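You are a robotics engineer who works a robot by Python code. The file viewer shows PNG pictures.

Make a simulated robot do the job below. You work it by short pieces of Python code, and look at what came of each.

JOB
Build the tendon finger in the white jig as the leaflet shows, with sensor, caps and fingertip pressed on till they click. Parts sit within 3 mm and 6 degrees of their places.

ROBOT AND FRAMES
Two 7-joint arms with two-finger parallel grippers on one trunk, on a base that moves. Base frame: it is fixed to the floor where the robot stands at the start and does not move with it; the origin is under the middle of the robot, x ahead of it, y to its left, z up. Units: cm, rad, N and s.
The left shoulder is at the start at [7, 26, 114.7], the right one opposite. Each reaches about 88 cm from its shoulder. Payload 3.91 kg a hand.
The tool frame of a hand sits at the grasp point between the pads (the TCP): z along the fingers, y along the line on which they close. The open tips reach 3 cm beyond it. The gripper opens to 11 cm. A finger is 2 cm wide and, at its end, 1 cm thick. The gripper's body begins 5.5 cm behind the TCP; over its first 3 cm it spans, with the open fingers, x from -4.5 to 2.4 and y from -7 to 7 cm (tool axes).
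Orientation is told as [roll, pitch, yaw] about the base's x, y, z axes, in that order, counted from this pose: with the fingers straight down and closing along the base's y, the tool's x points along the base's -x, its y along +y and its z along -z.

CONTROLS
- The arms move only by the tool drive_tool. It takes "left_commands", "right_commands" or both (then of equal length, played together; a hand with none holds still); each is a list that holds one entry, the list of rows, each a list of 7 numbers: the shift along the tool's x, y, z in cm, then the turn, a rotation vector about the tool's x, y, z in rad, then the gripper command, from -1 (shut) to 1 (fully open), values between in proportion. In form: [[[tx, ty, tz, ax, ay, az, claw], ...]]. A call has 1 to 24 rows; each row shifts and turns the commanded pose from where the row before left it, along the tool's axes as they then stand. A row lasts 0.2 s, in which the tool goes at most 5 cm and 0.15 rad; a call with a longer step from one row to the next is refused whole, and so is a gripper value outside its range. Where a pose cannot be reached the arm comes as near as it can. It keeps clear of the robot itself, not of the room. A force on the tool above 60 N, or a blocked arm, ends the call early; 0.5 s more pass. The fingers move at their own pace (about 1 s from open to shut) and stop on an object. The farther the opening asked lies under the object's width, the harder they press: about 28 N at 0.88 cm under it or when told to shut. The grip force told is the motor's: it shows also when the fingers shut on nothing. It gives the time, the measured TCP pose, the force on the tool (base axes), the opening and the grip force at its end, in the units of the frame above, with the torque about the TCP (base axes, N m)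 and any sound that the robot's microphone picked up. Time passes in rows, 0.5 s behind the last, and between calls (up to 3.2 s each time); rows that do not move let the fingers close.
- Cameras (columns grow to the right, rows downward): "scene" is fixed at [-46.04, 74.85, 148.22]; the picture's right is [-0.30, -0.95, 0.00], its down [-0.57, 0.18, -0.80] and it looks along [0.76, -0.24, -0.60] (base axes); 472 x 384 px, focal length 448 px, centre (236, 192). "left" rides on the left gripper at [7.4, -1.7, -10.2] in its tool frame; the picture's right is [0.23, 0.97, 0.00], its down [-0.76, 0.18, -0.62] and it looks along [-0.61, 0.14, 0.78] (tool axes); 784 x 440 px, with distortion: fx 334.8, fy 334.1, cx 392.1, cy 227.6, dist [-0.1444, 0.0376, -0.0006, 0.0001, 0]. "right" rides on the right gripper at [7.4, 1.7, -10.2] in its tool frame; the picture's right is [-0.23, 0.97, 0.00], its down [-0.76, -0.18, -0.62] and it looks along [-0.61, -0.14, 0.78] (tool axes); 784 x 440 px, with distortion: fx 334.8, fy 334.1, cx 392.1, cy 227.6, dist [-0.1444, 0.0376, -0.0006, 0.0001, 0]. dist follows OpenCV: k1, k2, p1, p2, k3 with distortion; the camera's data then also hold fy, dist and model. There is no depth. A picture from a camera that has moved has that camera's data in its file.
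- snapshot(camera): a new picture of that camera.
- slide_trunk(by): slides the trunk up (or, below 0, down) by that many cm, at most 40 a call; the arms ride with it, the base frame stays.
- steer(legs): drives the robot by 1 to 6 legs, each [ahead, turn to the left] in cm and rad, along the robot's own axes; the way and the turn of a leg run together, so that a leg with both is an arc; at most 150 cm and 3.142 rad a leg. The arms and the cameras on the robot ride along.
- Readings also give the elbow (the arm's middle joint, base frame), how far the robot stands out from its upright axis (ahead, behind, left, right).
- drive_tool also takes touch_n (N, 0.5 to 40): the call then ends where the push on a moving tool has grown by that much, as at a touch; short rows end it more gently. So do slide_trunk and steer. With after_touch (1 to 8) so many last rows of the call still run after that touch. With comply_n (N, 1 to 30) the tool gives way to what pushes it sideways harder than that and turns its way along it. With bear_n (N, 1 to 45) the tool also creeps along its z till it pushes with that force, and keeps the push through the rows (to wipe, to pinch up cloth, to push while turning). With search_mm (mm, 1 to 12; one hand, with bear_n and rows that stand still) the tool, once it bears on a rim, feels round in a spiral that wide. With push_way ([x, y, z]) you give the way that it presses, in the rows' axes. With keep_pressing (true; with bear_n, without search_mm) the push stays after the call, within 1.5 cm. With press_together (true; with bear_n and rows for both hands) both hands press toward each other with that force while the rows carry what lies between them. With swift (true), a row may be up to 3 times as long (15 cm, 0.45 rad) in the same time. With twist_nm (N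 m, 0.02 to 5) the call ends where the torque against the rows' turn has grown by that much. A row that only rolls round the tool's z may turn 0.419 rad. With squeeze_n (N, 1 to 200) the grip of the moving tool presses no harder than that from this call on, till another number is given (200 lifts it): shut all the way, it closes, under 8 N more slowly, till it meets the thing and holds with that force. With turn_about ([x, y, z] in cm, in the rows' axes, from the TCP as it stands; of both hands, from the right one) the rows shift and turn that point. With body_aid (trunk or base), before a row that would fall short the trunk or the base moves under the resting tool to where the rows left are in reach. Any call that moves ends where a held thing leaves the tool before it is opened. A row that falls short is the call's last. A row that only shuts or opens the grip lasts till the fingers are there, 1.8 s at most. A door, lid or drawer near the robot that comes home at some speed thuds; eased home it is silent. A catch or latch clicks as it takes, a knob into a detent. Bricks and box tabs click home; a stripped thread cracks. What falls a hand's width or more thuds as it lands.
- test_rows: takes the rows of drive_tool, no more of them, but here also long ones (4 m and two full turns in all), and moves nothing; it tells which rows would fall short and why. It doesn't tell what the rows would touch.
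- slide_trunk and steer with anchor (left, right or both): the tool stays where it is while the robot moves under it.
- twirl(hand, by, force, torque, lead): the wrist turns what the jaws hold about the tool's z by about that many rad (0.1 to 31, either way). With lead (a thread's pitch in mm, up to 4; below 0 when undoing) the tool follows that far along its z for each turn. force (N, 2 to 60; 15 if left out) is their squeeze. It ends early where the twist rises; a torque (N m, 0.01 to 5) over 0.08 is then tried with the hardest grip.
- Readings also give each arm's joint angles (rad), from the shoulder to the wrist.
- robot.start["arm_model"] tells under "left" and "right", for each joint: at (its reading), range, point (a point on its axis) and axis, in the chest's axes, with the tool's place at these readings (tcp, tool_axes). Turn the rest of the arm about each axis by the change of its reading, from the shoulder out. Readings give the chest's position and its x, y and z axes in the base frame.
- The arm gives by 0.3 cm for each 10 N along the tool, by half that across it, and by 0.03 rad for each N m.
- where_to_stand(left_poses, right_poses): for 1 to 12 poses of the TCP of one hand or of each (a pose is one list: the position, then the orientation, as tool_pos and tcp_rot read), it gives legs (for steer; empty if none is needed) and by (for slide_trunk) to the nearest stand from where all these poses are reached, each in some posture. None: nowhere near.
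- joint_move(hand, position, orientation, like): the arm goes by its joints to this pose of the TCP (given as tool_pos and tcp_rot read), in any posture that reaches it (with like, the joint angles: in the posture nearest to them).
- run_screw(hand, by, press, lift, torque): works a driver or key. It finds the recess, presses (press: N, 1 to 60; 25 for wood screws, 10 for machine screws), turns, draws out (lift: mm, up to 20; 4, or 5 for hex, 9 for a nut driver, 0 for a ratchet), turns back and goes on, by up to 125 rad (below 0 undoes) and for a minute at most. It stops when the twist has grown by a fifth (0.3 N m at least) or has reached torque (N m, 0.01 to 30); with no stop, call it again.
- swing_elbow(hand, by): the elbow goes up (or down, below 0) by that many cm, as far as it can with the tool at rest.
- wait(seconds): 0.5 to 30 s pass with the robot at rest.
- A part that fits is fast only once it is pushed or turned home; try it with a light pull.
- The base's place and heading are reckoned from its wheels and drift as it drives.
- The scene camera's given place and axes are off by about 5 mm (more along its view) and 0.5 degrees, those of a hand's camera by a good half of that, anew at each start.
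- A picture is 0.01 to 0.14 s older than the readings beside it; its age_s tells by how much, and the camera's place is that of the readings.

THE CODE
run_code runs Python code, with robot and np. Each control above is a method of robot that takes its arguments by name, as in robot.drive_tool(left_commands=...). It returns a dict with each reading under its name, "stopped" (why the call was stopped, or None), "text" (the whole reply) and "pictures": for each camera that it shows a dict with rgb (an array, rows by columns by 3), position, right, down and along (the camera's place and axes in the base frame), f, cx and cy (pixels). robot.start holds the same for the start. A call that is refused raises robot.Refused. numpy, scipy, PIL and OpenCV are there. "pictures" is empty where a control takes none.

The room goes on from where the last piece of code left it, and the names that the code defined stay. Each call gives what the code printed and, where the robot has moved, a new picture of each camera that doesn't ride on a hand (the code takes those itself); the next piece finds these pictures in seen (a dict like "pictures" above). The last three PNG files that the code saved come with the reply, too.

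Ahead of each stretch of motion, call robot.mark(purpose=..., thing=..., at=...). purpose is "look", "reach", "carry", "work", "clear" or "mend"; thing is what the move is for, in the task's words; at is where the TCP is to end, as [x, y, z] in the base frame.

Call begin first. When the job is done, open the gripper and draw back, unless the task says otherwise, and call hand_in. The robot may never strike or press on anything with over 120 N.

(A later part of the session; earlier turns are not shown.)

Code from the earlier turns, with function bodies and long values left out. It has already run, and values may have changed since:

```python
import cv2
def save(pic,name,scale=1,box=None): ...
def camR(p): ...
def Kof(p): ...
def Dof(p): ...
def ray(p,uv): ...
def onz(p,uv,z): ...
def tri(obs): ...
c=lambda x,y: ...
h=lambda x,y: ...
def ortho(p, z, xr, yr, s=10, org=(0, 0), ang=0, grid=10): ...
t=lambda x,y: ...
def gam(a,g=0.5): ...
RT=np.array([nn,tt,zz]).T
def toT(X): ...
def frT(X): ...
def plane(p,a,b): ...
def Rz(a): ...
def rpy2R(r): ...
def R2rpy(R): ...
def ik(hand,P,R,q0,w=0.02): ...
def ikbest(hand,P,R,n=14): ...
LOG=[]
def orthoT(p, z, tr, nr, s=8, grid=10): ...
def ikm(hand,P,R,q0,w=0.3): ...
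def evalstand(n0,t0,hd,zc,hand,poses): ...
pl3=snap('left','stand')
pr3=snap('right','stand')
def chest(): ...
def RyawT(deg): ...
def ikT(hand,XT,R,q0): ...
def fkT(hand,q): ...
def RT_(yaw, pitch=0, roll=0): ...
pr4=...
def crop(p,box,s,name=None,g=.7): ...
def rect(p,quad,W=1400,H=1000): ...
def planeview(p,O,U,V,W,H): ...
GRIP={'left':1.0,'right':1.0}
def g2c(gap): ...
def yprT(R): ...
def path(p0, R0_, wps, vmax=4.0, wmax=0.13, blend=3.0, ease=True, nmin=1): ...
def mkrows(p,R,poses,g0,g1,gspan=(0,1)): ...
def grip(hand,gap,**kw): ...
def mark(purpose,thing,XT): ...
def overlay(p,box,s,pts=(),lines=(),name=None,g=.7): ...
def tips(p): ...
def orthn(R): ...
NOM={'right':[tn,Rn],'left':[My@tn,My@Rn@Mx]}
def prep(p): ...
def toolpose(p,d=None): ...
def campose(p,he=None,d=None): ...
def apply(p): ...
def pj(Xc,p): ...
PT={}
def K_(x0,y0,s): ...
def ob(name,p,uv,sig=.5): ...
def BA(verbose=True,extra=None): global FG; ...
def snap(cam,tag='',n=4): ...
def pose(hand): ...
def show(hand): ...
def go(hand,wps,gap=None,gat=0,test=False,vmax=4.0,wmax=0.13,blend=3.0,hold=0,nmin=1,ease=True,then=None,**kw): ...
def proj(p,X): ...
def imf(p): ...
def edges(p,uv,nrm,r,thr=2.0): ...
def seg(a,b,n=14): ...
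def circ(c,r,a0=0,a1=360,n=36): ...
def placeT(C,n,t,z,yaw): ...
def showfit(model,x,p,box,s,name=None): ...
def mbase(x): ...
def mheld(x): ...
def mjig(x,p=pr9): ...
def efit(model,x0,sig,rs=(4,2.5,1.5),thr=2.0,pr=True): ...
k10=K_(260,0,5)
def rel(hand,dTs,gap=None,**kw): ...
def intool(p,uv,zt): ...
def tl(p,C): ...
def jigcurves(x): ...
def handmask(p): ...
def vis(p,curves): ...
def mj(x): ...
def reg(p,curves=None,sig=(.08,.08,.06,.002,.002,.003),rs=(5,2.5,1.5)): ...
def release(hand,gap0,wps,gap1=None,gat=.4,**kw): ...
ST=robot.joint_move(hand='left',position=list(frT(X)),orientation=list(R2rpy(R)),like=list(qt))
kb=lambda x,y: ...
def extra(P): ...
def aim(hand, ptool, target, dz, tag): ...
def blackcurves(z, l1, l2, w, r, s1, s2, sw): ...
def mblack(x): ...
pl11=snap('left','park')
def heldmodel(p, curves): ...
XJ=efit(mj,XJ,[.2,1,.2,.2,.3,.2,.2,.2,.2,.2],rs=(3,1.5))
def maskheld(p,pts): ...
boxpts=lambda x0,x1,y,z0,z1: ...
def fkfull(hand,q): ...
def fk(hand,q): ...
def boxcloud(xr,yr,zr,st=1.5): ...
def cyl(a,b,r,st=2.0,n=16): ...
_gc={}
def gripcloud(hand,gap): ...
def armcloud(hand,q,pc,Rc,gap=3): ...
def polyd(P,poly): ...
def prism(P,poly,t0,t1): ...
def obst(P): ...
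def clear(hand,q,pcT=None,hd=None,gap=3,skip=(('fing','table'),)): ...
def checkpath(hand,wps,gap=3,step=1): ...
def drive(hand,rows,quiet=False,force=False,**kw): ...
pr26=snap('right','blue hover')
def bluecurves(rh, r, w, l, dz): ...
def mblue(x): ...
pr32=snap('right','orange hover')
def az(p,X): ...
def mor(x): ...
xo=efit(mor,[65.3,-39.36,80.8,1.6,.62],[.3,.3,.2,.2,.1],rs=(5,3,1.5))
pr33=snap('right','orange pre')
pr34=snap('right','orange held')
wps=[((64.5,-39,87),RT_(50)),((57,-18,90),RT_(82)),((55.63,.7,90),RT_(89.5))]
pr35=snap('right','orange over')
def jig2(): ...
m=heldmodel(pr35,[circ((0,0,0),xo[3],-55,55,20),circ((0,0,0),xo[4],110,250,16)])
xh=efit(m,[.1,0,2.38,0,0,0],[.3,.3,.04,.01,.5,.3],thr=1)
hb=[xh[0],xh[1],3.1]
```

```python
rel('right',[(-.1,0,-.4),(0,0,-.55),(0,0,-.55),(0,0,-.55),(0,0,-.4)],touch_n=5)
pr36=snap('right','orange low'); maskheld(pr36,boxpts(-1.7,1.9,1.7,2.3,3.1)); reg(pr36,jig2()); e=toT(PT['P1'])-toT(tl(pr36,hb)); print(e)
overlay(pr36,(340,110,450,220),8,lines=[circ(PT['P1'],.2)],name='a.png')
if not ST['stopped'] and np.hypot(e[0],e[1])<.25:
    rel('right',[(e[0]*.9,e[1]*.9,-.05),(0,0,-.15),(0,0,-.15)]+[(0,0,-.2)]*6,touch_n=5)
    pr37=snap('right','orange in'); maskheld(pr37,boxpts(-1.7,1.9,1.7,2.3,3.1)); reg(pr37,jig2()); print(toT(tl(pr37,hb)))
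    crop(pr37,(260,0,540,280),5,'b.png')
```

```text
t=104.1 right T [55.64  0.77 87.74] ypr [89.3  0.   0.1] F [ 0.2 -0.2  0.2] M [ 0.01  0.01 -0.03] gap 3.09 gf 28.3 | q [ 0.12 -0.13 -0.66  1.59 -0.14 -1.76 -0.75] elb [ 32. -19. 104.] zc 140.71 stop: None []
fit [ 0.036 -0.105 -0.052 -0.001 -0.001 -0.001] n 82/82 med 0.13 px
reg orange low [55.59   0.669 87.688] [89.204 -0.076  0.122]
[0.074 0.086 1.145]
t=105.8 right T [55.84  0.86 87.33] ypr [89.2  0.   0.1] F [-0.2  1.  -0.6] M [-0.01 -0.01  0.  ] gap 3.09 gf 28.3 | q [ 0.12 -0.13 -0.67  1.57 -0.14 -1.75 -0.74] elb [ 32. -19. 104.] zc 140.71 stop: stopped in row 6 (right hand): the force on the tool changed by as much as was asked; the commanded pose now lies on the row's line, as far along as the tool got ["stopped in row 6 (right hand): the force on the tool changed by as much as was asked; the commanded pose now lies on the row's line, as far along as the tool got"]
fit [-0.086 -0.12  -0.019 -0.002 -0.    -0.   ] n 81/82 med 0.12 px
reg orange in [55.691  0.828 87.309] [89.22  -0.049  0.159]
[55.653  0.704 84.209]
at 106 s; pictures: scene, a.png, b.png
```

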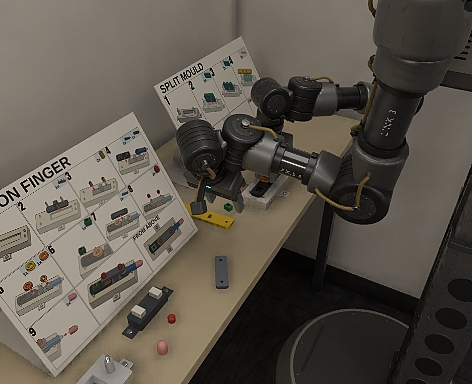

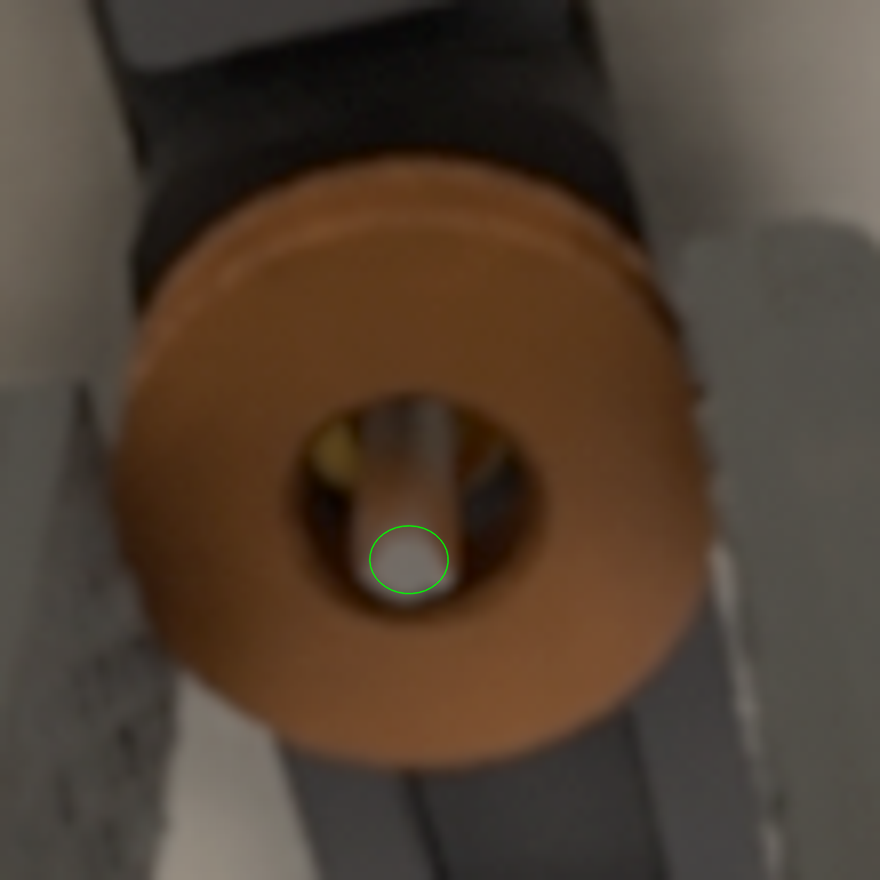

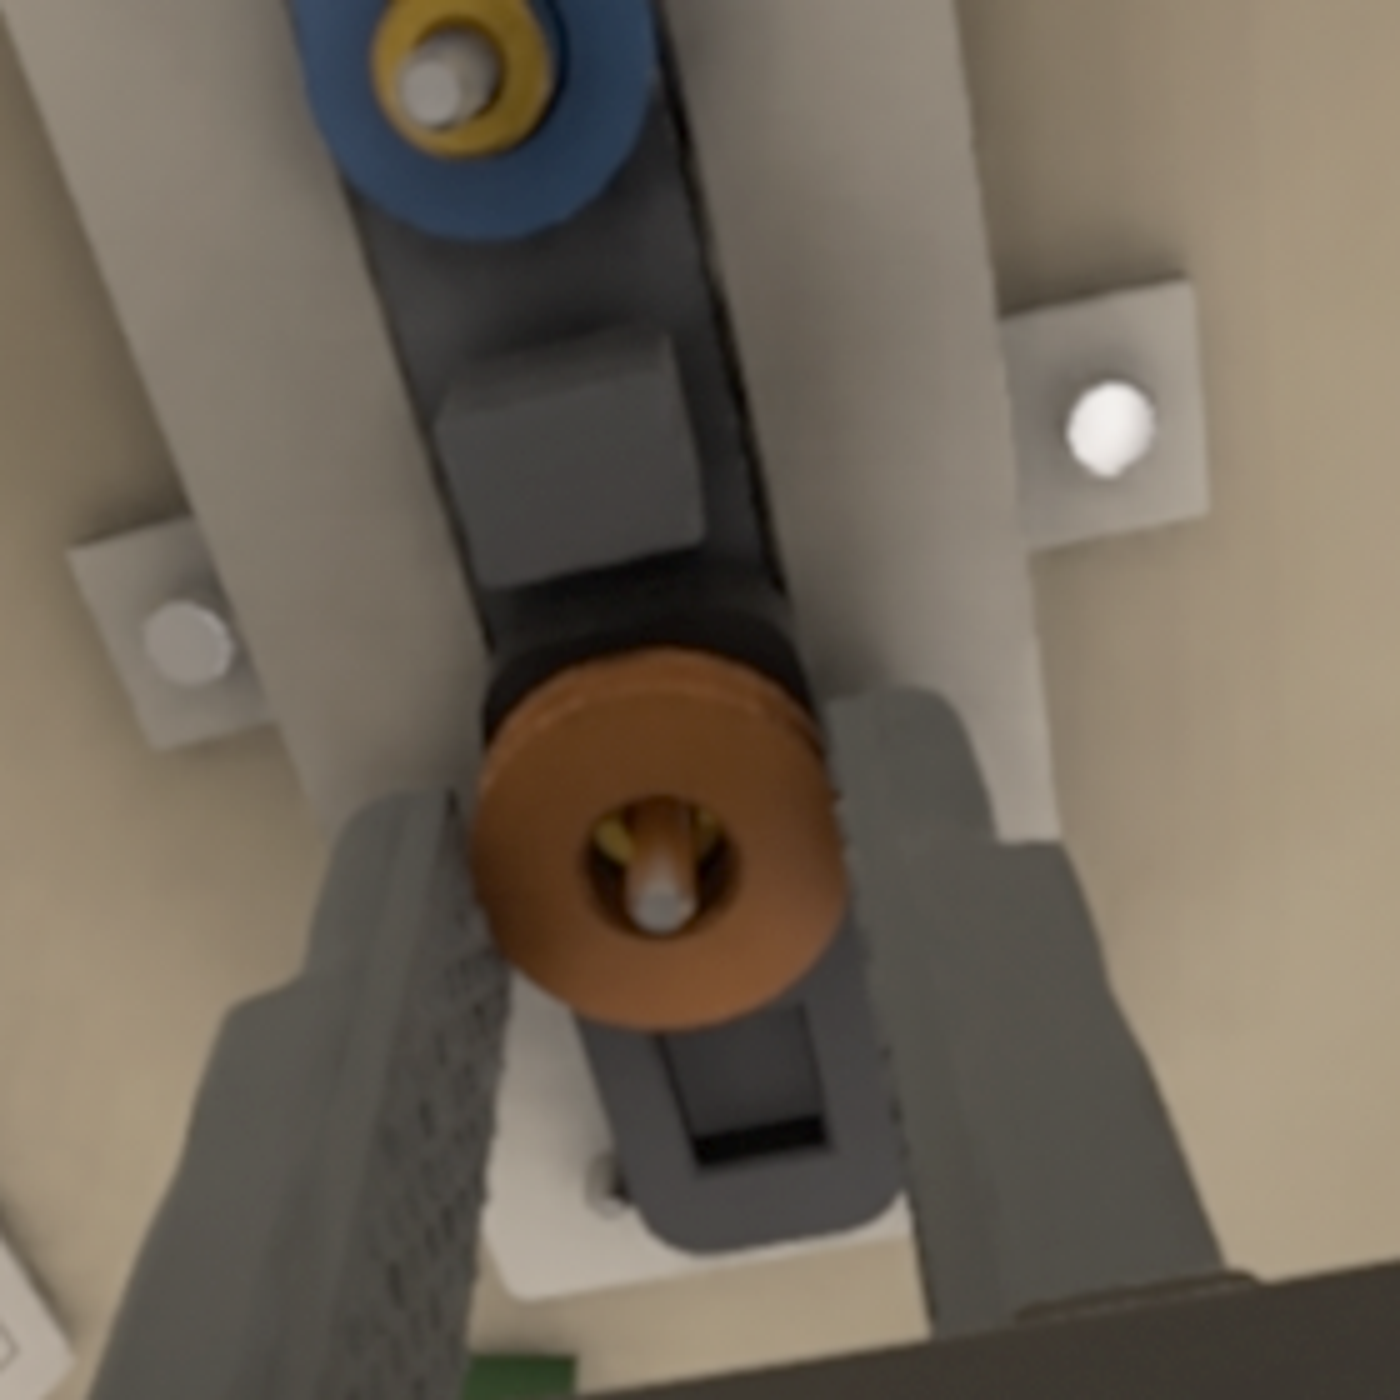

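```python
for p in [pr35,pr36,pr37]:
    m=heldmodel(p,[circ((0,0,.35),1.6,-55,55,20),circ((0,0,-.35),1.6,140,220,16),circ((0,0,.27),.62,110,250,16)]); xh=efit(m,[.1,0,2.72,0,0,0],[.3,.3,.03,.01,8,.3],thr=1)
    print(toT(tl(p,xh[:3])))
save(np.hstack([crop(pr36,(345,120,440,215),8),showfit(m,xh,pr37,(345,120,440,215),8)]),'a.png')
print(toT(onz(pr37,k10(660,906),85.72)),toT(onz(pr37,k10(433,95),85.72)),toT(onz(pr35,k10(490,65),85.72)))
```

```text
fit [ 0.089  0.022  2.71   0.    -2.327  0.035] n 49/52 med 0.20 px
[55.738  0.657 87.372]
fit [ 0.121  0.006  2.69  -0.    -4.395  0.073] n 52/52 med 0.36 px
[55.577  0.545 84.998]
fit [ 0.109  0.016  2.694 -0.    -3.779  0.019] n 50/52 med 0.28 px
[55.666  0.717 84.615]
[55.653  0.647 85.72 ] [55.605 -5.314 85.72 ] [55.596 -5.328 85.72 ]
at 106 s; pictures: a.png
```

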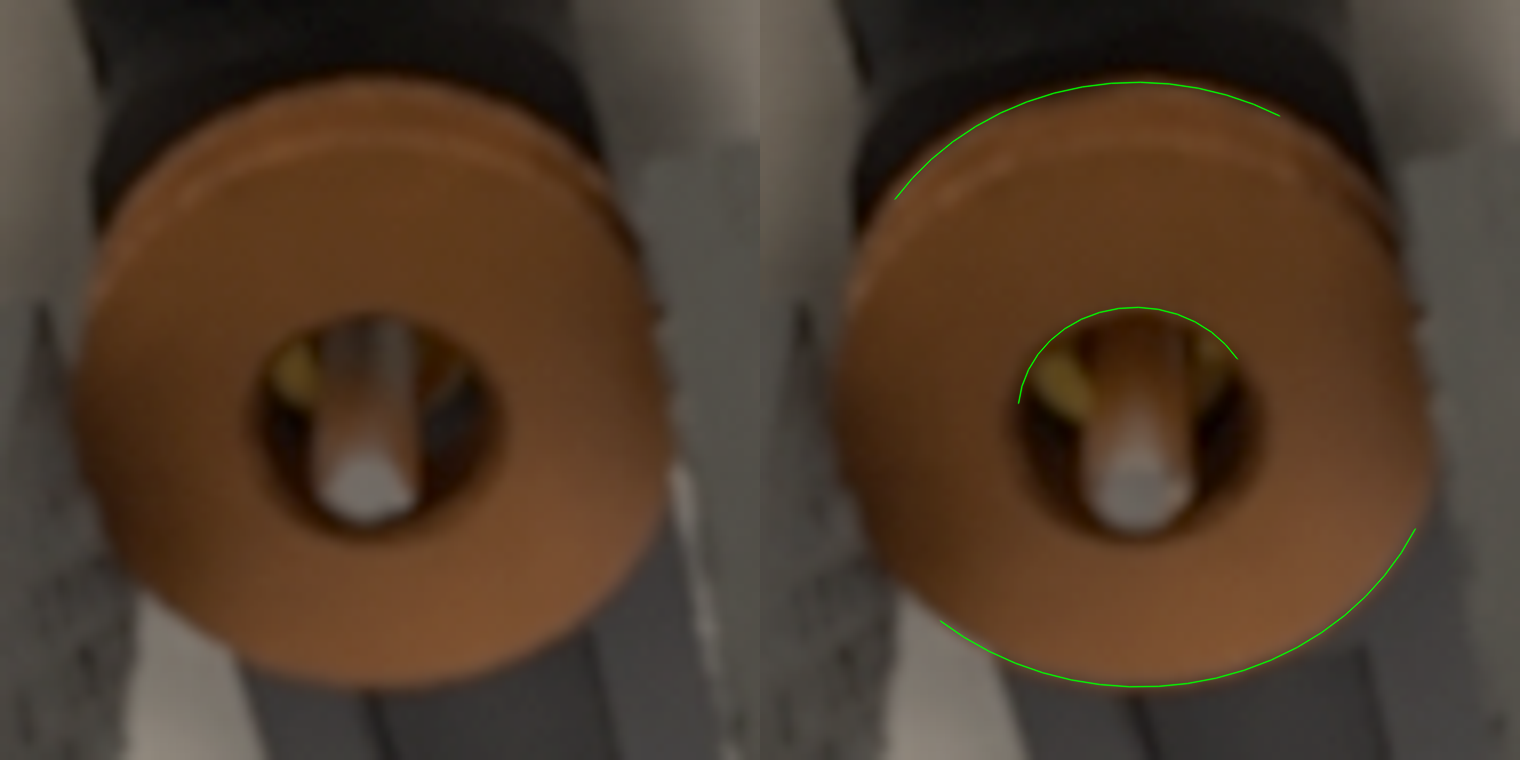

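```python
rel('right',[(-.02,-.08,0),(0,0,-.15),(0,0,-.15)]+[(0,0,-.2)]*5,touch_n=9)
pr38=snap('right','orange in2'); maskheld(pr38,boxpts(-1.7,1.9,1.7,2.3,3.1)); reg(pr38,jig2()); print(toT(tl(pr38,hb)))
crop(pr38,(260,0,540,280),4,'b.png')
pl13=snap('left','park3'); crop(pl13,(290,160,430,280),7,'a.png');
```

```text
t=108.1 right T [55.78  0.83 86.49] ypr [89.2 -0.   0. ] F [ 0.4 -0.6  1.4] M [ 0.01 -0.04  0.02] gap 3.09 gf 28.0 | q [ 0.12 -0.12 -0.67  1.55 -0.14 -1.72 -0.74] elb [ 32. -20. 104.] zc 140.7 stop: stopped in row 8 (right hand): the force on the tool changed by as much as was asked; the commanded pose now lies on the row's line, as far along as the tool got ["stopped in row 8 (right hand): the force on the tool changed by as much as was asked; the commanded pose now lies on the row's line, as far along as the tool got"]
fit [-0.035 -0.058  0.015 -0.001  0.     0.001] n 72/73 med 0.15 px
reg orange in2 [55.716  0.809 86.507] [89.232 -0.013  0.08 ]
[55.683  0.687 83.407]
at 108 s; pictures: scene, b.png, a.png
```

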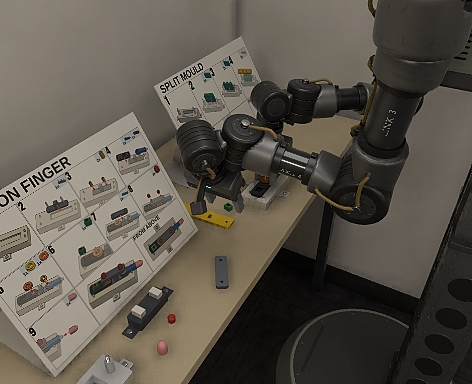

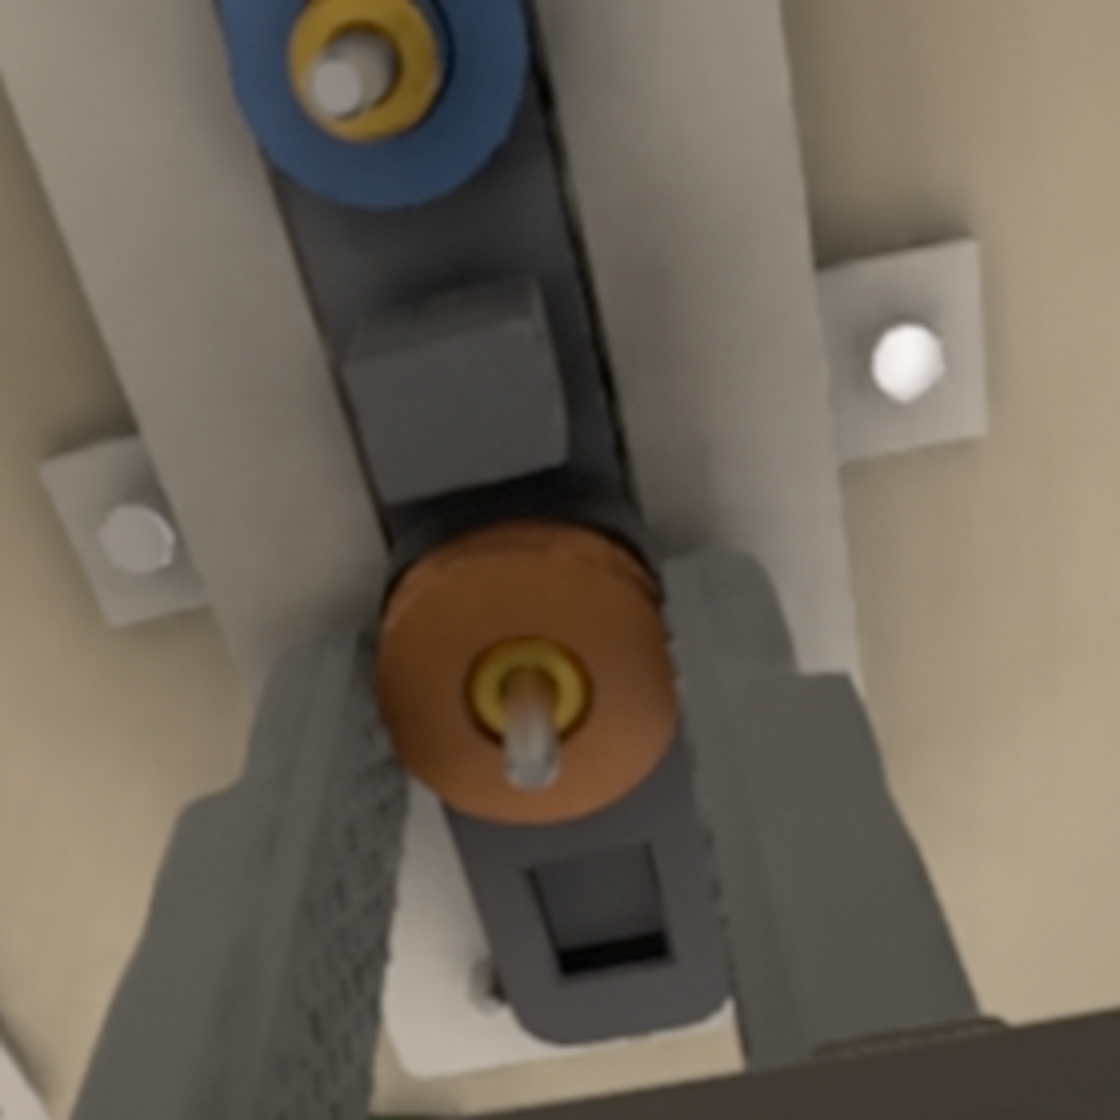

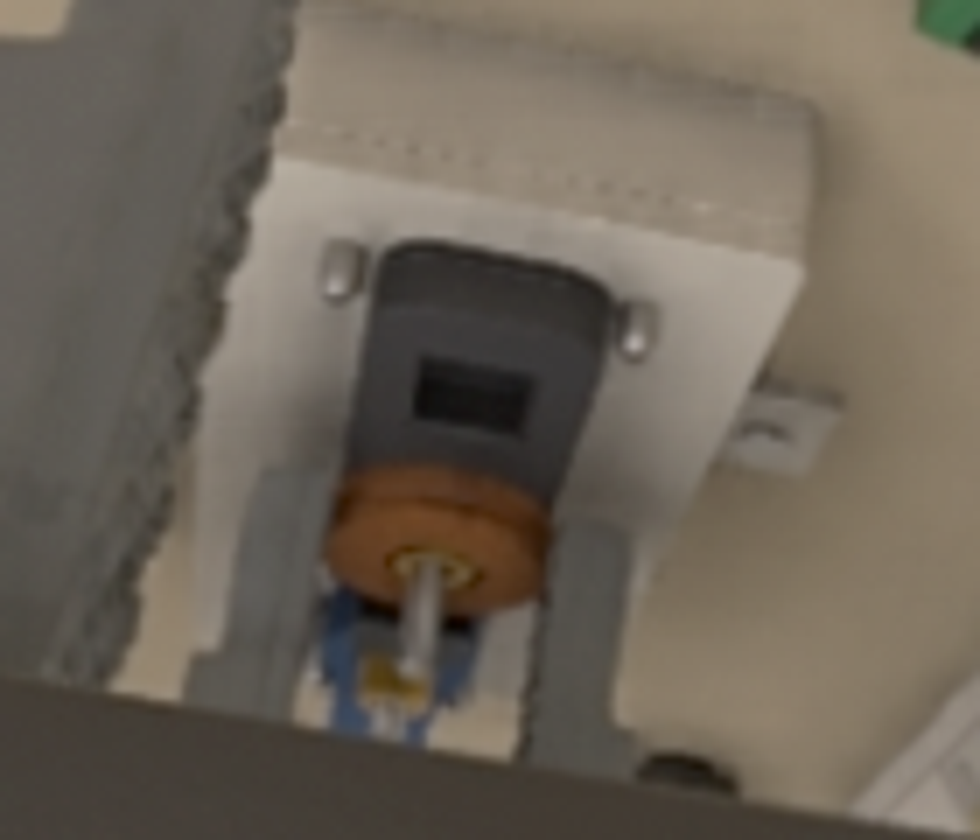

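```python
def gripcloud(hand,gap):
    if (hand,gap) not in _gc:
        s=1 if hand=='right' else -1; t0,Rc0=NOM[hand]; hw=max(5.85,gap/2+1.5)
        _gc[hand,gap]={'fing':np.vstack([boxcloud((-1,1),(k*gap/2,k*(gap/2+1.1)),(0.7,3),1) for k in (1,-1)]+[boxcloud((-1.2,1.2),(k*gap/2,k*(gap/2+1.5)),(-5.5,.7)) for k in (1,-1)]),
          'body':boxcloud((-4.5,2.5),(-hw,hw),(-10,-5.5)),
          'cam':np.vstack([boxcloud((-1.6,1.6),(-1.6,1.6),(-2.6,.2))@Rc0.T+t0,cyl((3.5,s*.8,-13.5),(8,s*1.9,-12.5),.9)]),'flange':cyl((0,0,-10),(0,0,-15),3.8)}
    return _gc[hand,gap]
_gc.clear()
def armcloud(hand,q,pc,Rc,gap=3):
    p,R,pts,ax=fkfull(hand,q); c_={k:v@R.T+p for k,v in gripcloud(hand,gap).items()}
    c_['j6']=cyl(pts[5]-4.7*ax[5],pts[5]+4.7*ax[5],3.8); c_['j5']=cyl(pts[4]-4.7*ax[4],pts[4]+4.7*ax[4],3.8)
    c_['fore']=cyl(pts[3],pts[4],3.8); c_['elbow']=cyl(pts[3]-6*ax[3],pts[3]+6*ax[3],5.2); c_['upper']=cyl(pts[1],pts[3],5.5,3)
    return {k:v@Rc.T+pc for k,v in c_.items()}
YP=np.array([80.82,-36.62,80.0])
def tcp_for(XT,R,ptool): return np.array(XT)-RT.T@R@np.array(ptool)
for yaw in [20,35,50,65,80]:
    for pit in [10,20,30,40]:
        R=RT_(yaw,pit); X=tcp_for(YP+[0,0,.08+.45*np.sin(np.radians(pit))],R,(.5,0,3))
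        q,e=ikT('right',X,R,[.6,.25,.2,.7,-.3,-1.2,-1]); print(yaw,pit,'e%.1f'%e,q.round(2),clear('right',q,gap=3.4)[:3])
```

```text
20 10 e0.0 [ 0.66  0.26 -0.02  0.62 -0.63 -1.04  0.11] [(-2.6, 'body', 'leaf2'), (-1.1, 'j6', 'leaf2'), (0.1, 'fing', 'leaf2')]
20 20 e0.0 [ 0.52  0.29  0.04  0.82 -0.68 -0.93  0.15] [(-2.6, 'body', 'leaf2'), (0.2, 'fing', 'leaf2'), (1.1, 'flange', 'leaf2')]
20 30 e0.0 [ 0.41  0.23  0.22  0.95 -0.64 -0.84 -0.02] [(-2.0, 'body', 'leaf2'), (0.4, 'fing', 'leaf2'), (1.9, 'flange', 'leaf2')]
20 40 e0.0 [ 0.33  0.28  0.16  0.98 -0.66 -0.58  0.06] [(-1.4, 'body', 'leaf2'), (0.5, 'fing', 'leaf2'), (2.5, 'flange', 'leaf2')]
35 10 e0.0 [ 0.67  0.24  0.09  0.58 -0.57 -1.09 -0.29] [(-3.3, 'body', 'leaf2'), (-0.3, 'j6', 'leaf2'), (0.2, 'fing', 'leaf2')]
35 20 e0.0 [ 0.59  0.28  0.13  0.68 -0.75 -0.93 -0.17] [(-2.3, 'body', 'leaf2'), (0.4, 'fing', 'leaf2'), (1.9, 'j6', 'leaf2')]
35 30 e0.0 [ 0.52  0.32  0.15  0.73 -0.83 -0.72 -0.13] [(-1.3, 'body', 'leaf2'), (0.5, 'fing', 'leaf2'), (1.4, 'j5', 'wall')]
35 40 e0.0 [ 0.47  0.29  0.35  0.71 -0.87 -0.61 -0.29] [(-0.3, 'body', 'leaf2'), (0.2, 'j5', 'wall'), (0.6, 'fing', 'leaf2')]
50 10 e0.0 [ 0.69  0.21  0.2   0.54 -0.47 -1.15 -0.72] [(-2.9, 'body', 'leaf2'), (0.5, 'fing', 'leaf2'), (0.7, 'j6', 'leaf2')]
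50 20 e0.0 [ 0.64  0.22  0.37  0.58 -0.63 -1.07 -0.72] [(-1.6, 'body', 'leaf2'), (0.6, 'fing', 'leaf2'), (3.0, 'flange', 'leaf2')]
50 30 e0.0 [ 0.62  0.21  0.63  0.57 -0.67 -1.05 -0.9 ] [(-0.3, 'body', 'leaf2'), (0.7, 'fing', 'leaf2'), (1.2, 'j5', 'wall')]
50 40 e0.0 [ 0.63  0.17  0.98  0.52 -0.6  -1.1  -1.23] [(-1.2, 'j6', 'wall'), (0.1, 'j5', 'wall'), (0.8, 'fing', 'leaf2')]
65 10 e0.0 [ 0.72  0.18  0.29  0.49 -0.3  -1.2  -1.18] [(-2.1, 'body', 'leaf2'), (1.0, 'fing', 'leaf2'), (1.3, 'j6', 'leaf2')]
65 20 e0.0 [ 0.71  0.18  0.55  0.48 -0.33 -1.2  -1.35] [(-0.6, 'body', 'leaf2'), (1.1, 'fing', 'leaf2'), (2.8, 'cam', 'wall')]
65 30 e0.0 [ 0.75  0.18  0.84  0.4  -0.18 -1.21 -1.7 ] [(-0.2, 'j6', 'wall'), (1.0, 'body', 'leaf2'), (1.2, 'fing', 'leaf2')]
65 40 e0.5 [ 0.82  0.26  1.11  0.18 -0.   -1.16 -2.04] [(-2.2, 'j6', 'wall'), (0.4, 'j5', 'wall'), (0.7, 'cam', 'wall')]
80 10 e0.0 [ 0.78  0.16  0.34  0.39 -0.13 -1.21 -1.63] [(-0.9, 'body', 'leaf2'), (1.2, 'j6', 'leaf2'), (1.5, 'flange', 'leaf2')]
80 20 e0.3 [ 0.87  0.21  0.6   0.18 -0.   -1.14 -1.93] [(0.6, 'body', 'leaf2'), (1.6, 'cam', 'wall'), (1.6, 'fing', 'leaf2')]
80 30 e1.3 [ 0.85  0.24  0.81  0.18  0.   -1.19 -2.06] [(-0.2, 'j6', 'wall'), (0.4, 'cam', 'wall'), (1.5, 'fing', 'leaf2')]
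80 40 e2.6 [ 0.84  0.26  1.    0.18  0.   -1.24 -2.17] [(-2.2, 'j6', 'wall'), (-0.1, 'cam', 'wall'), (0.6, 'j5', 'wall')]
at 108 s; pictures: none, as the robot has not moved
```

```python
import json,re
def parse(tx):
    d={}
    for l in tx.split('\n'):
        if ': ' in l:
            k_,v=l.split(': ',1)
            try: d[k_]=json.loads(v)
            except: pass
    return d
last=None
for tx in LOG:
    d=parse(tx); key=tuple(np.round(d['stands out'],0))
    if key==last: continue
    last=key
    cl={h_[0]+k_:v for h_ in ['left','right'] for k_,v in armcloud(h_,d[h_+'_joint angles'],np.zeros(3),np.eye(3),round(d[h_+'_finger_gap'])).items()}
    A_=max((round(v[:,0].max(),1),k_) for k_,v in cl.items()); R_=max((round(-v[:,1].min(),1),k_) for k_,v in cl.items()); L_=max((round(v[:,1].max(),1),k_) for k_,v in cl.items())
    pcd=np.array(d['chest position']); Rcd=np.array(d['chest axes']).T
    print(d['stands out'],A_,L_,R_,'fkerr',(fk('right',d['right_joint angles'])[0]-Rcd.T@(d['right_tool_pos']-pcd)).round(1),yprT(rpy2R(d['right_tcp_rot'])).round(0))
def sideview(p,t_,n0=60,n1=96,z0=78,z1=110,s=18):
    im=gam(planeview(p,frT([n0,t_,z1]),frT([n1-n0,0,0]),frT([0,0,z0-z1]),(n1-n0)*s,(z1-z0)*s),.6).copy()
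    for n in range(n0,n1,5): cv2.line(im,((n-n0)*s,0),((n-n0)*s,im.shape[0]),(0,200,200),1); cv2.putText(im,str(n),((n-n0)*s+2,12),0,.45,(0,255,255))
    for z in range(80,z1,5): cv2.line(im,(0,(z1-z)*s),(im.shape[1],(z1-z)*s),(0,200,200),1); cv2.putText(im,str(z),(2,(z1-z)*s-2),0,.45,(0,255,255))
    return im
save(np.vstack([np.hstack([sideview(pl3,8.9),sideview(pl11,8.9)]),np.hstack([sideview(pr3,21.9),sideview(pr26,-33.0)])]),'a.png')
```

```text
[45.8, 28.4, 64.8, 34.1] (np.float64(47.2), 'rbody') (np.float64(64.1), 'lelbow') (np.float64(35.3), 'relbow') fkerr [-0.1 -0.  -0.1] [-21.   0.  -0.]
[39.2, 28.4, 64.8, 39.0] (np.float64(39.8), 'lj6') (np.float64(64.1), 'lelbow') (np.float64(40.0), 'rbody') fkerr [-0.1 -0.  -0.1] [-21.  -0.   0.]
[39.2, 28.4, 64.8, 38.3] (np.float64(39.8), 'lj6') (np.float64(64.1), 'lelbow') (np.float64(39.3), 'rbody') fkerr [-0.1  0.1  0.1] [-22.   0.  -0.]
[42.2, 28.4, 64.8, 32.9] (np.float64(42.4), 'rbody') (np.float64(64.1), 'lelbow') (np.float64(31.5), 'rupper') fkerr [-0.1 -0.  -0.1] [-90.   0.   0.]
[42.8, 28.4, 64.8, 32.7] (np.float64(43.0), 'rbody') (np.float64(64.1), 'lelbow') (np.float64(31.5), 'rupper') fkerr [ 0.1 -0.1  0. ] [-90.  -0.   0.]
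[40.0, 28.4, 64.8, 37.7] (np.float64(40.1), 'rbody') (np.float64(64.1), 'lelbow') (np.float64(38.8), 'relbow') fkerr [-0.  -0.2  0. ] [-90.  -0.  -0.]
[40.2, 28.4, 64.8, 35.3] (np.float64(40.5), 'rbody') (np.float64(64.1), 'lelbow') (np.float64(36.5), 'relbow') fkerr [-0.  -0.1  0.1] [-90.  -0.  -0.]
[42.8, 28.4, 64.8, 33.3] (np.float64(43.0), 'rbody') (np.float64(64.1), 'lelbow') (np.float64(33.4), 'relbow') fkerr [-0.2 -0.1  0.1] [-90.   0.   0.]
[45.2, 28.4, 64.8, 46.1] (np.float64(46.8), 'rbody') (np.float64(64.1), 'lelbow') (np.float64(47.8), 'rbody') fkerr [-0.  -0.1  0.1] [-47.  -0.   0.]
[45.2, 28.4, 47.0, 46.1] (np.float64(46.8), 'rbody') (np.float64(47.4), 'lcam') (np.float64(47.8), 'rbody') fkerr [-0.  -0.1  0.1] [-47.  -0.  -0.]
[45.2, 28.4, 32.3, 46.1] (np.float64(46.8), 'rbody') (np.float64(31.4), 'lupper') (np.float64(47.8), 'rbody') fkerr [-0.  0.  0.] [-47.  -0.  -0.]
[45.2, 28.4, 35.2, 46.1] (np.float64(46.8), 'rbody') (np.float64(34.7), 'lcam') (np.float64(47.8), 'rbody') fkerr [ 0.1 -0.1 -0.1] [-47.  -0.  -0.]
[45.3, 28.4, 35.2, 47.1] (np.float64(46.9), 'rbody') (np.float64(34.6), 'lcam') (np.float64(48.8), 'rbody') fkerr [-0.  -0.  -0.1] [-46.   0.  -0.]
[44.0, 28.4, 35.2, 32.3] (np.float64(44.4), 'lj6') (np.float64(34.6), 'lcam') (np.float64(31.5), 'rupper') fkerr [ 0.  -0.  -0.1] [-90.  -0.   0.]
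[46.1, 28.4, 35.2, 36.0] (np.float64(47.5), 'rbody') (np.float64(34.7), 'lcam') (np.float64(36.9), 'rbody') fkerr [-0.1 -0.  -0.1] [-19.  -0.   0.]
[61.6, 28.4, 35.2, 49.0] (np.float64(63.0), 'rbody') (np.float64(34.7), 'lcam') (np.float64(49.3), 'rbody') fkerr [-0.2 -0.1 -0.1] [20. -0. -0.]
[62.3, 28.4, 35.2, 49.9] (np.float64(63.8), 'rbody') (np.float64(34.7), 'lcam') (np.float64(50.2), 'rbody') fkerr [-0.   0.1  0. ] [20.  0. -0.]
[44.0, 28.4, 35.2, 32.3] (np.float64(44.4), 'lj6') (np.float64(34.7), 'lcam') (np.float64(31.4), 'rupper') fkerr [0.  0.  0.1] [89.  0.  0.]
[52.8, 28.4, 35.2, 45.9] (np.float64(54.4), 'rbody') (np.float64(34.7), 'lcam') (np.float64(46.6), 'rcam') fkerr [-0.  -0.1 -0. ] [48. -0. -0.]
[44.0, 28.4, 35.2, 32.4] (np.float64(44.4), 'lj6') (np.float64(34.6), 'lcam') (np.float64(31.4), 'rupper') fkerr [-0.1 -0.  -0. ] [89. -0.  0.]
at 108 s; pictures: a.png
```

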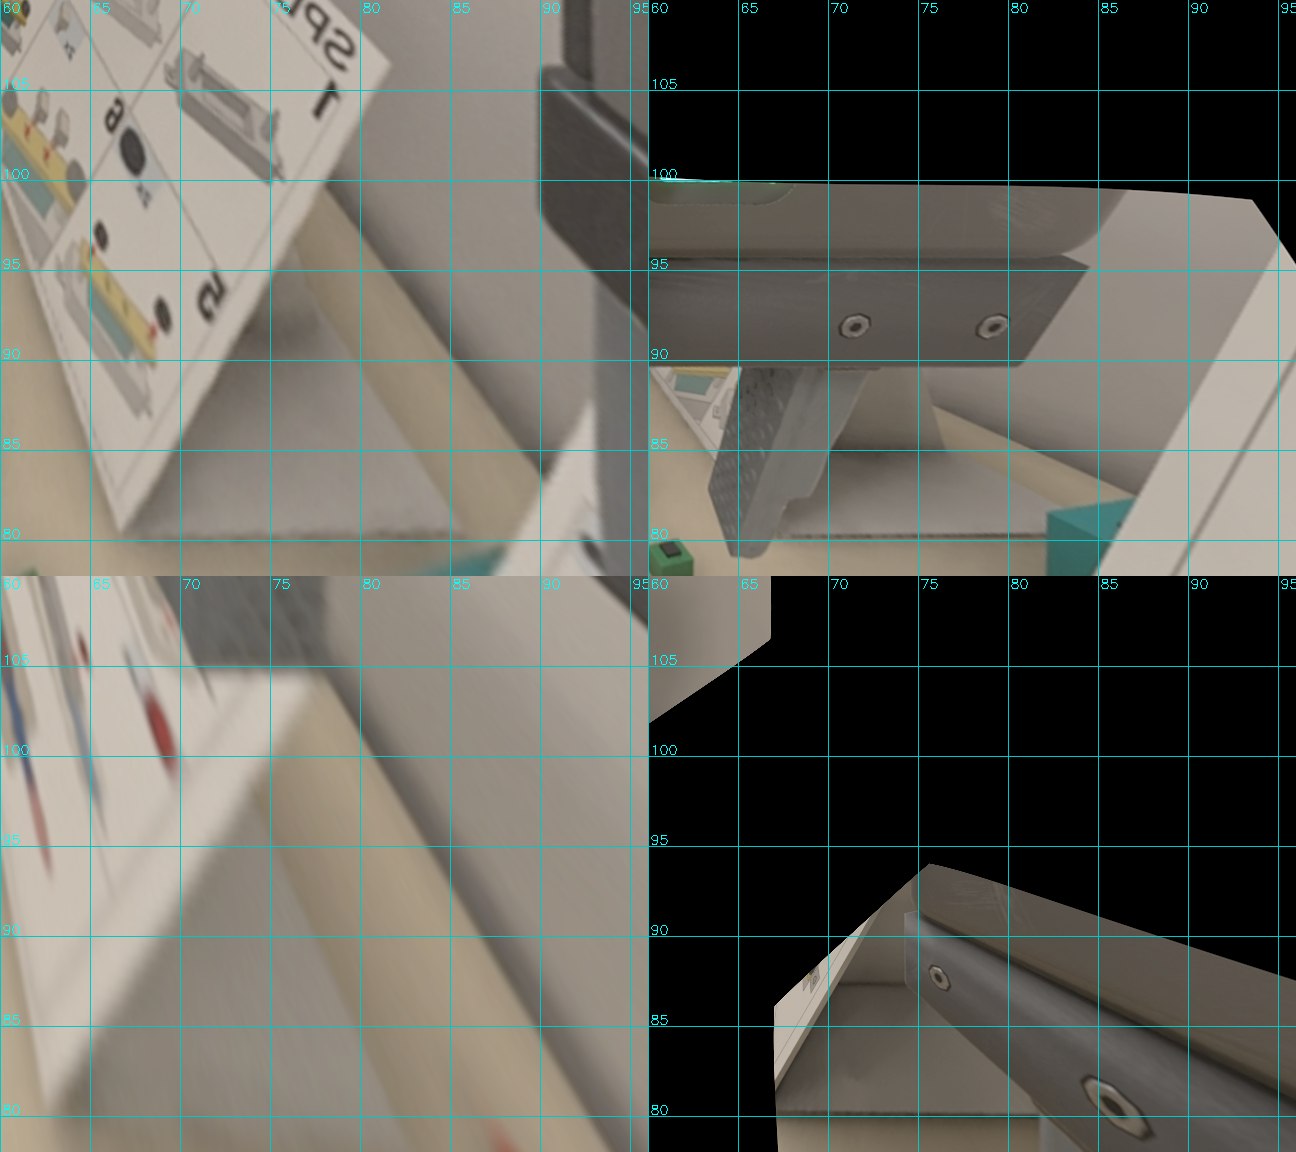

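```python
def gripcloud(hand,gap):
    if (hand,gap) not in _gc:
        s=1 if hand=='right' else -1; t0,Rc0=NOM[hand]; hw=max(5.75,gap/2+1.5)
        _gc[hand,gap]={'fing':np.vstack([boxcloud((-1,1),(k*gap/2,k*(gap/2+1.1)),(0.7,3),1) for k in (1,-1)]+[boxcloud((-1.2,1.2),(k*gap/2,k*(gap/2+1.5)),(-5.5,.7),1) for k in (1,-1)]),
          'body':np.vstack([boxcloud((-2.4,2.4),(-hw,hw),(-10,-5.5),1),boxcloud((-4.5,0),(-1.9,1.9),(-10,-5.5),1)]),
          'cam':np.vstack([boxcloud((-1.6,1.6),(-2.0,1.6),(-2.2,.4))@Rc0.T+t0,cyl((3.5,s*.8,-13.5),(8,s*1.9,-12.5),.9)]),'flange':cyl((0,0,-10),(0,0,-15),3.8,1)}
    return _gc[hand,gap]
_gc.clear()
L2P=[(65.9,80),(66.7,80),(81.9,106.3),(81.3,106.7)]; L1P=[(62.3,80),(63.1,80),(78.3,106.3),(77.7,106.7)]
def rectp(a,b,z0,z1): return [(a,z0),(b,z0),(b,z1),(a,z1)]
def obst(P): return {'wall':P[:,1]+52,'back':94-P[:,0],'leaf2':prism(P,L2P,-33.1,9.1),'leaf1':prism(P,L1P,21.8,64.2),'table':prism(P,rectp(44,92,76,80),-50,250),
   'foot2':prism(P,rectp(66,85.8,79,80.35),-33.1,9.1),'foot1':prism(P,rectp(62.3,82.3,79,80.35),21.8,64.2),'teal':prism(P,rectp(76,86,79,84.5),12,16)}
for yaw in [35,50,65,80]:
    for pit in [5,10,15,20]:
        R=RT_(yaw,pit); X=tcp_for(YP+[0,0,.08+.45*np.sin(np.radians(pit))],R,(.5,0,3))
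        q,e=ikT('right',X,R,[.6,.25,.2,.7,-.3,-1.2,-1]); print(yaw,pit,'e%.1f'%e,q.round(2),clear('right',q,gap=3.2)[:4])
```

```text
35 5 e0.0 [ 0.71  0.19  0.11  0.53 -0.36 -1.17 -0.48] [(-0.1, 'j6', 'leaf2'), (0.5, 'fing', 'foot2'), (0.9, 'body', 'leaf2'), (1.3, 'flange', 'leaf2')]
35 10 e0.0 [ 0.67  0.24  0.09  0.58 -0.57 -1.09 -0.29] [(-0.0, 'j6', 'leaf2'), (0.5, 'fing', 'foot2'), (1.0, 'body', 'leaf2'), (1.5, 'flange', 'leaf2')]
35 15 e0.0 [ 0.63  0.27  0.1   0.63 -0.69 -1.01 -0.2 ] [(0.5, 'fing', 'foot2'), (0.7, 'j6', 'leaf2'), (1.0, 'body', 'leaf2'), (2.1, 'flange', 'leaf2')]
35 20 e0.0 [ 0.59  0.28  0.13  0.68 -0.75 -0.93 -0.17] [(0.6, 'fing', 'foot2'), (0.9, 'body', 'leaf2'), (2.1, 'j6', 'leaf2'), (2.7, 'flange', 'leaf2')]
50 5 e0.0 [ 0.72  0.18  0.15  0.51 -0.29 -1.19 -0.83] [(0.1, 'j6', 'leaf2'), (0.6, 'fing', 'foot2'), (1.4, 'flange', 'leaf2'), (1.5, 'body', 'leaf2')]
50 10 e0.0 [ 0.69  0.21  0.2   0.54 -0.47 -1.15 -0.72] [(0.7, 'fing', 'foot2'), (1.1, 'j6', 'leaf2'), (1.5, 'body', 'leaf2'), (2.0, 'flange', 'leaf2')]
50 15 e0.0 [ 0.66  0.22  0.27  0.56 -0.57 -1.1  -0.69] [(0.7, 'fing', 'foot2'), (1.4, 'body', 'leaf2'), (2.2, 'j6', 'leaf2'), (2.9, 'flange', 'leaf2')]
50 20 e0.0 [ 0.64  0.22  0.37  0.58 -0.63 -1.07 -0.72] [(0.8, 'fing', 'foot2'), (1.4, 'body', 'leaf2'), (3.3, 'j6', 'leaf2'), (3.7, 'flange', 'leaf2')]
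65 5 e0.0 [ 0.74  0.16  0.19  0.48 -0.22 -1.21 -1.17] [(-0.2, 'j6', 'leaf2'), (1.0, 'fing', 'foot2'), (1.4, 'body', 'leaf2'), (1.6, 'flange', 'leaf2')]
65 10 e0.0 [ 0.72  0.18  0.29  0.49 -0.3  -1.2  -1.18] [(1.0, 'fing', 'foot2'), (1.3, 'body', 'leaf2'), (1.3, 'j6', 'leaf2'), (2.6, 'flange', 'leaf2')]
65 15 e0.0 [ 0.71  0.18  0.41  0.49 -0.34 -1.19 -1.24] [(1.1, 'fing', 'foot2'), (1.8, 'body', 'leaf2'), (2.7, 'j6', 'leaf2'), (3.7, 'cam', 'wall')]
65 20 e0.0 [ 0.71  0.18  0.55  0.48 -0.33 -1.2  -1.35] [(1.2, 'fing', 'foot2'), (2.5, 'body', 'leaf2'), (2.9, 'cam', 'wall'), (3.2, 'j6', 'wall')]
80 5 e0.0 [ 0.77  0.16  0.2   0.43 -0.17 -1.21 -1.5 ] [(0.2, 'j6', 'leaf2'), (1.2, 'body', 'leaf2'), (1.6, 'fing', 'foot2'), (1.9, 'flange', 'leaf2')]
80 10 e0.0 [ 0.78  0.16  0.34  0.39 -0.13 -1.21 -1.63] [(1.2, 'j6', 'leaf2'), (1.6, 'fing', 'foot2'), (2.0, 'body', 'leaf2'), (2.9, 'flange', 'leaf2')]
80 15 e0.0 [ 0.83  0.18  0.48  0.29 -0.04 -1.18 -1.8 ] [(1.6, 'fing', 'foot2'), (2.5, 'cam', 'wall'), (2.8, 'j6', 'leaf2'), (3.0, 'body', 'leaf2')]
80 20 e0.3 [ 0.87  0.21  0.6   0.18 -0.   -1.14 -1.93] [(1.7, 'cam', 'wall'), (1.7, 'fing', 'foot2'), (2.5, 'j6', 'wall'), (3.5, 'body', 'leaf2')]
at 108 s; pictures: none, as the robot has not moved
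```

```python
RY=RT_(68,16); XY=tcp_for(YP+[0,0,.17],RY,(.6,0,2.98)); print(XY)
wps=[((55.75,.82,90.5),None),((58,-20,89.5),RT_(80,4)),((63,-38.6,87.5),RT_(62,10)),((XY[0]-.2,XY[1]-.9,85.6),RY)]
checkpath('right',wps,3.2); go('right',wps,test=True,vmax=3.5,blend=2);
```

```text
[ 80.728 -36.847  83.2  ]
[55.7  0.8 88.4] [89. -0.  0.] e0.0 [ 0.12 -0.13 -0.66  1.6  -0.14 -1.78 -0.75] [(9.1, 'fing', 'foot2'), (9.2, 'fing', 'leaf2')]
[55.9 -0.9 90.3] [88.  0.  0.] e0.0 [ 0.1  -0.13 -0.61  1.69 -0.14 -1.85 -0.78] [(9.9, 'fing', 'leaf2'), (10.1, 'fing', 'foot2')]
[56.4 -4.8 90.2] [87.  1. -0.] e0.0 [ 0.06 -0.09 -0.51  1.76 -0.14 -1.85 -0.86] [(9.5, 'fing', 'leaf2'), (9.7, 'fing', 'foot2')]
[56.8 -8.7 90. ] [85.  2. -0.] e0.0 [ 0.02 -0.08 -0.4   1.81 -0.13 -1.85 -0.95] [(9.0, 'fing', 'leaf2'), (9.3, 'fing', 'foot2')]
[ 57.2 -12.5  89.9] [83.  3. -0.] e0.0 [-0.01 -0.07 -0.28  1.85 -0.12 -1.84 -1.05] [(8.6, 'fing', 'leaf2'), (8.9, 'fing', 'foot2')]
[ 57.6 -16.4  89.7] [82.  3. -0.] e0.0 [-0.03 -0.08 -0.16  1.87 -0.11 -1.84 -1.17] [(8.1, 'fing', 'leaf2'), (8.5, 'fing', 'foot2')]
[ 58.2 -20.2  89.4] [80.  4. -0.] e0.0 [-0.03 -0.09 -0.03  1.87 -0.09 -1.83 -1.28] [(7.5, 'fing', 'leaf2'), (7.9, 'fing', 'foot2')]
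[ 59.1 -23.9  89.1] [76.  5. -0.] e0.0 [-0.01 -0.11  0.11  1.85 -0.07 -1.82 -1.37] [(6.5, 'fing', 'leaf2'), (7.1, 'fing', 'foot2')]
[ 60.1 -27.7  88.7] [73.  6. -0.] e0.0 [ 0.03 -0.12  0.24  1.81 -0.05 -1.8  -1.46] [(5.4, 'fing', 'leaf2'), (6.2, 'fing', 'foot2')]
[ 61.1 -31.4  88.3] [69.  8. -0.] e0.0 [ 0.08 -0.12  0.36  1.76 -0.03 -1.79 -1.53] [(4.3, 'fing', 'leaf2'), (5.4, 'fing', 'foot2')]
[ 62.1 -35.1  87.9] [65.  9. -0.] e0.0 [ 0.14 -0.11  0.48  1.69 -0.01 -1.77 -1.59] [(3.7, 'fing', 'leaf2'), (5.1, 'fing', 'foot2')]
[ 63.7 -37.9  87.5] [62. 10.  0.] e0.0 [ 0.21 -0.08  0.56  1.6  -0.   -1.74 -1.62] [(3.6, 'cam', 'wall'), (4.9, 'fing', 'leaf2')]
[ 67.1 -38.4  87.1] [63. 11.  0.] e0.0 [ 0.29 -0.05  0.57  1.46 -0.01 -1.7  -1.64] [(2.8, 'cam', 'wall'), (3.6, 'fing', 'leaf2')]
[ 70.9 -38.2  86.6] [65. 13.  0.] e0.0 [ 0.39 -0.02  0.56  1.3  -0.01 -1.64 -1.64] [(2.5, 'body', 'leaf2'), (2.5, 'fing', 'leaf2')]
[ 74.8 -38.   86.2] [66. 14.  0.] e0.0 [ 0.49  0.01  0.56  1.11 -0.01 -1.56 -1.64] [(1.4, 'body', 'leaf2'), (2.6, 'cam', 'wall')]
[ 78.6 -37.8  85.8] [67. 15.  0.] e0.0 [ 0.61  0.06  0.55  0.86 -0.02 -1.45 -1.65] [(1.7, 'body', 'leaf2'), (2.5, 'cam', 'wall')]
[ 80.5 -37.7  85.6] [68. 16.  0.] e0.0 [ 0.69  0.09  0.55  0.7  -0.02 -1.37 -1.65] [(2.4, 'body', 'leaf2'), (2.4, 'cam', 'wall')]
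19 every row is in reach
at 108 s; pictures: scene
```

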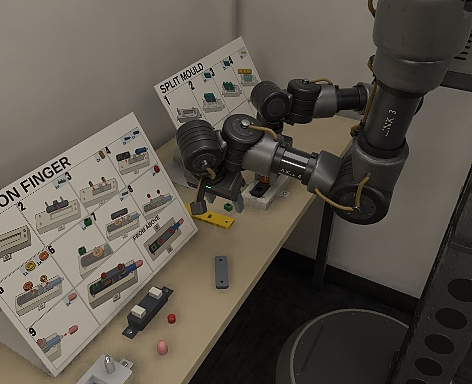

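```python
def multi(hand,segs,g0=None,pre=[]):
    # segs: list of (wps, dict(vmax..), gap)
    p,R=pose(hand); rows=list(pre); g=GRIP[hand] if g0 is None else g2c(g0)
    for wps,kw,gap in segs:
        W=[];Rl=R
        for X,Rw in wps: Rl=Rl if Rw is None else Rw; W.append((frT(X),Rl))
        ps=path(p,R,W,**kw); g1=g if gap is None else g2c(gap); rows+=mkrows(p,R,ps,g,g1,(.4,1)); p,R=ps[-1]; g=g1
    return rows
rows=multi('right',[([((55.75,.82,90.6),None),((58,-20,89.5),RT_(80,6)),((62.5,-38.3,87.3),RT_(68,14)),((66.5,-38.2,86.7),RY)],dict(vmax=3.8,blend=2,ease=False),3.2),
                    ([((XY[0]-.2,XY[1]-.9,85.6),RY)],dict(vmax=1.9,ease=False),None)],g0=4.3,pre=[[0,0,0,0,0,0,g2c(4.3)]])
print(len(rows))
mark('reach','yellow pulley',XY)
drive('right',rows); print(clear('right',ST['right_joint angles'],gap=3.2)[:4],ST['stands out'])
pr39=snap('right','yellow hover'); save(gam(pr39['rgb'],.7),'a.png',2)
```

```text
22
t=113.2 right T [ 80.54 -37.75  85.51] ypr [68.1 15.8 -0.1] F [-0.8 -0.2 -0.2] M [-0.01  0.01 -0.02] gap 3.19 gf 0.1 | q [ 0.68  0.09  0.55  0.71 -0.01 -1.38 -1.66] elb [ 51. -31. 114.] zc 140.71 stop: None []
[(2.4, 'body', 'leaf2'), (2.4, 'cam', 'wall'), (3.3, 'fing', 'foot2'), (3.5, 'j6', 'wall')] [67.6, 28.4, 35.2, 49.0]
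at 113 s; pictures: scene, a.png
```

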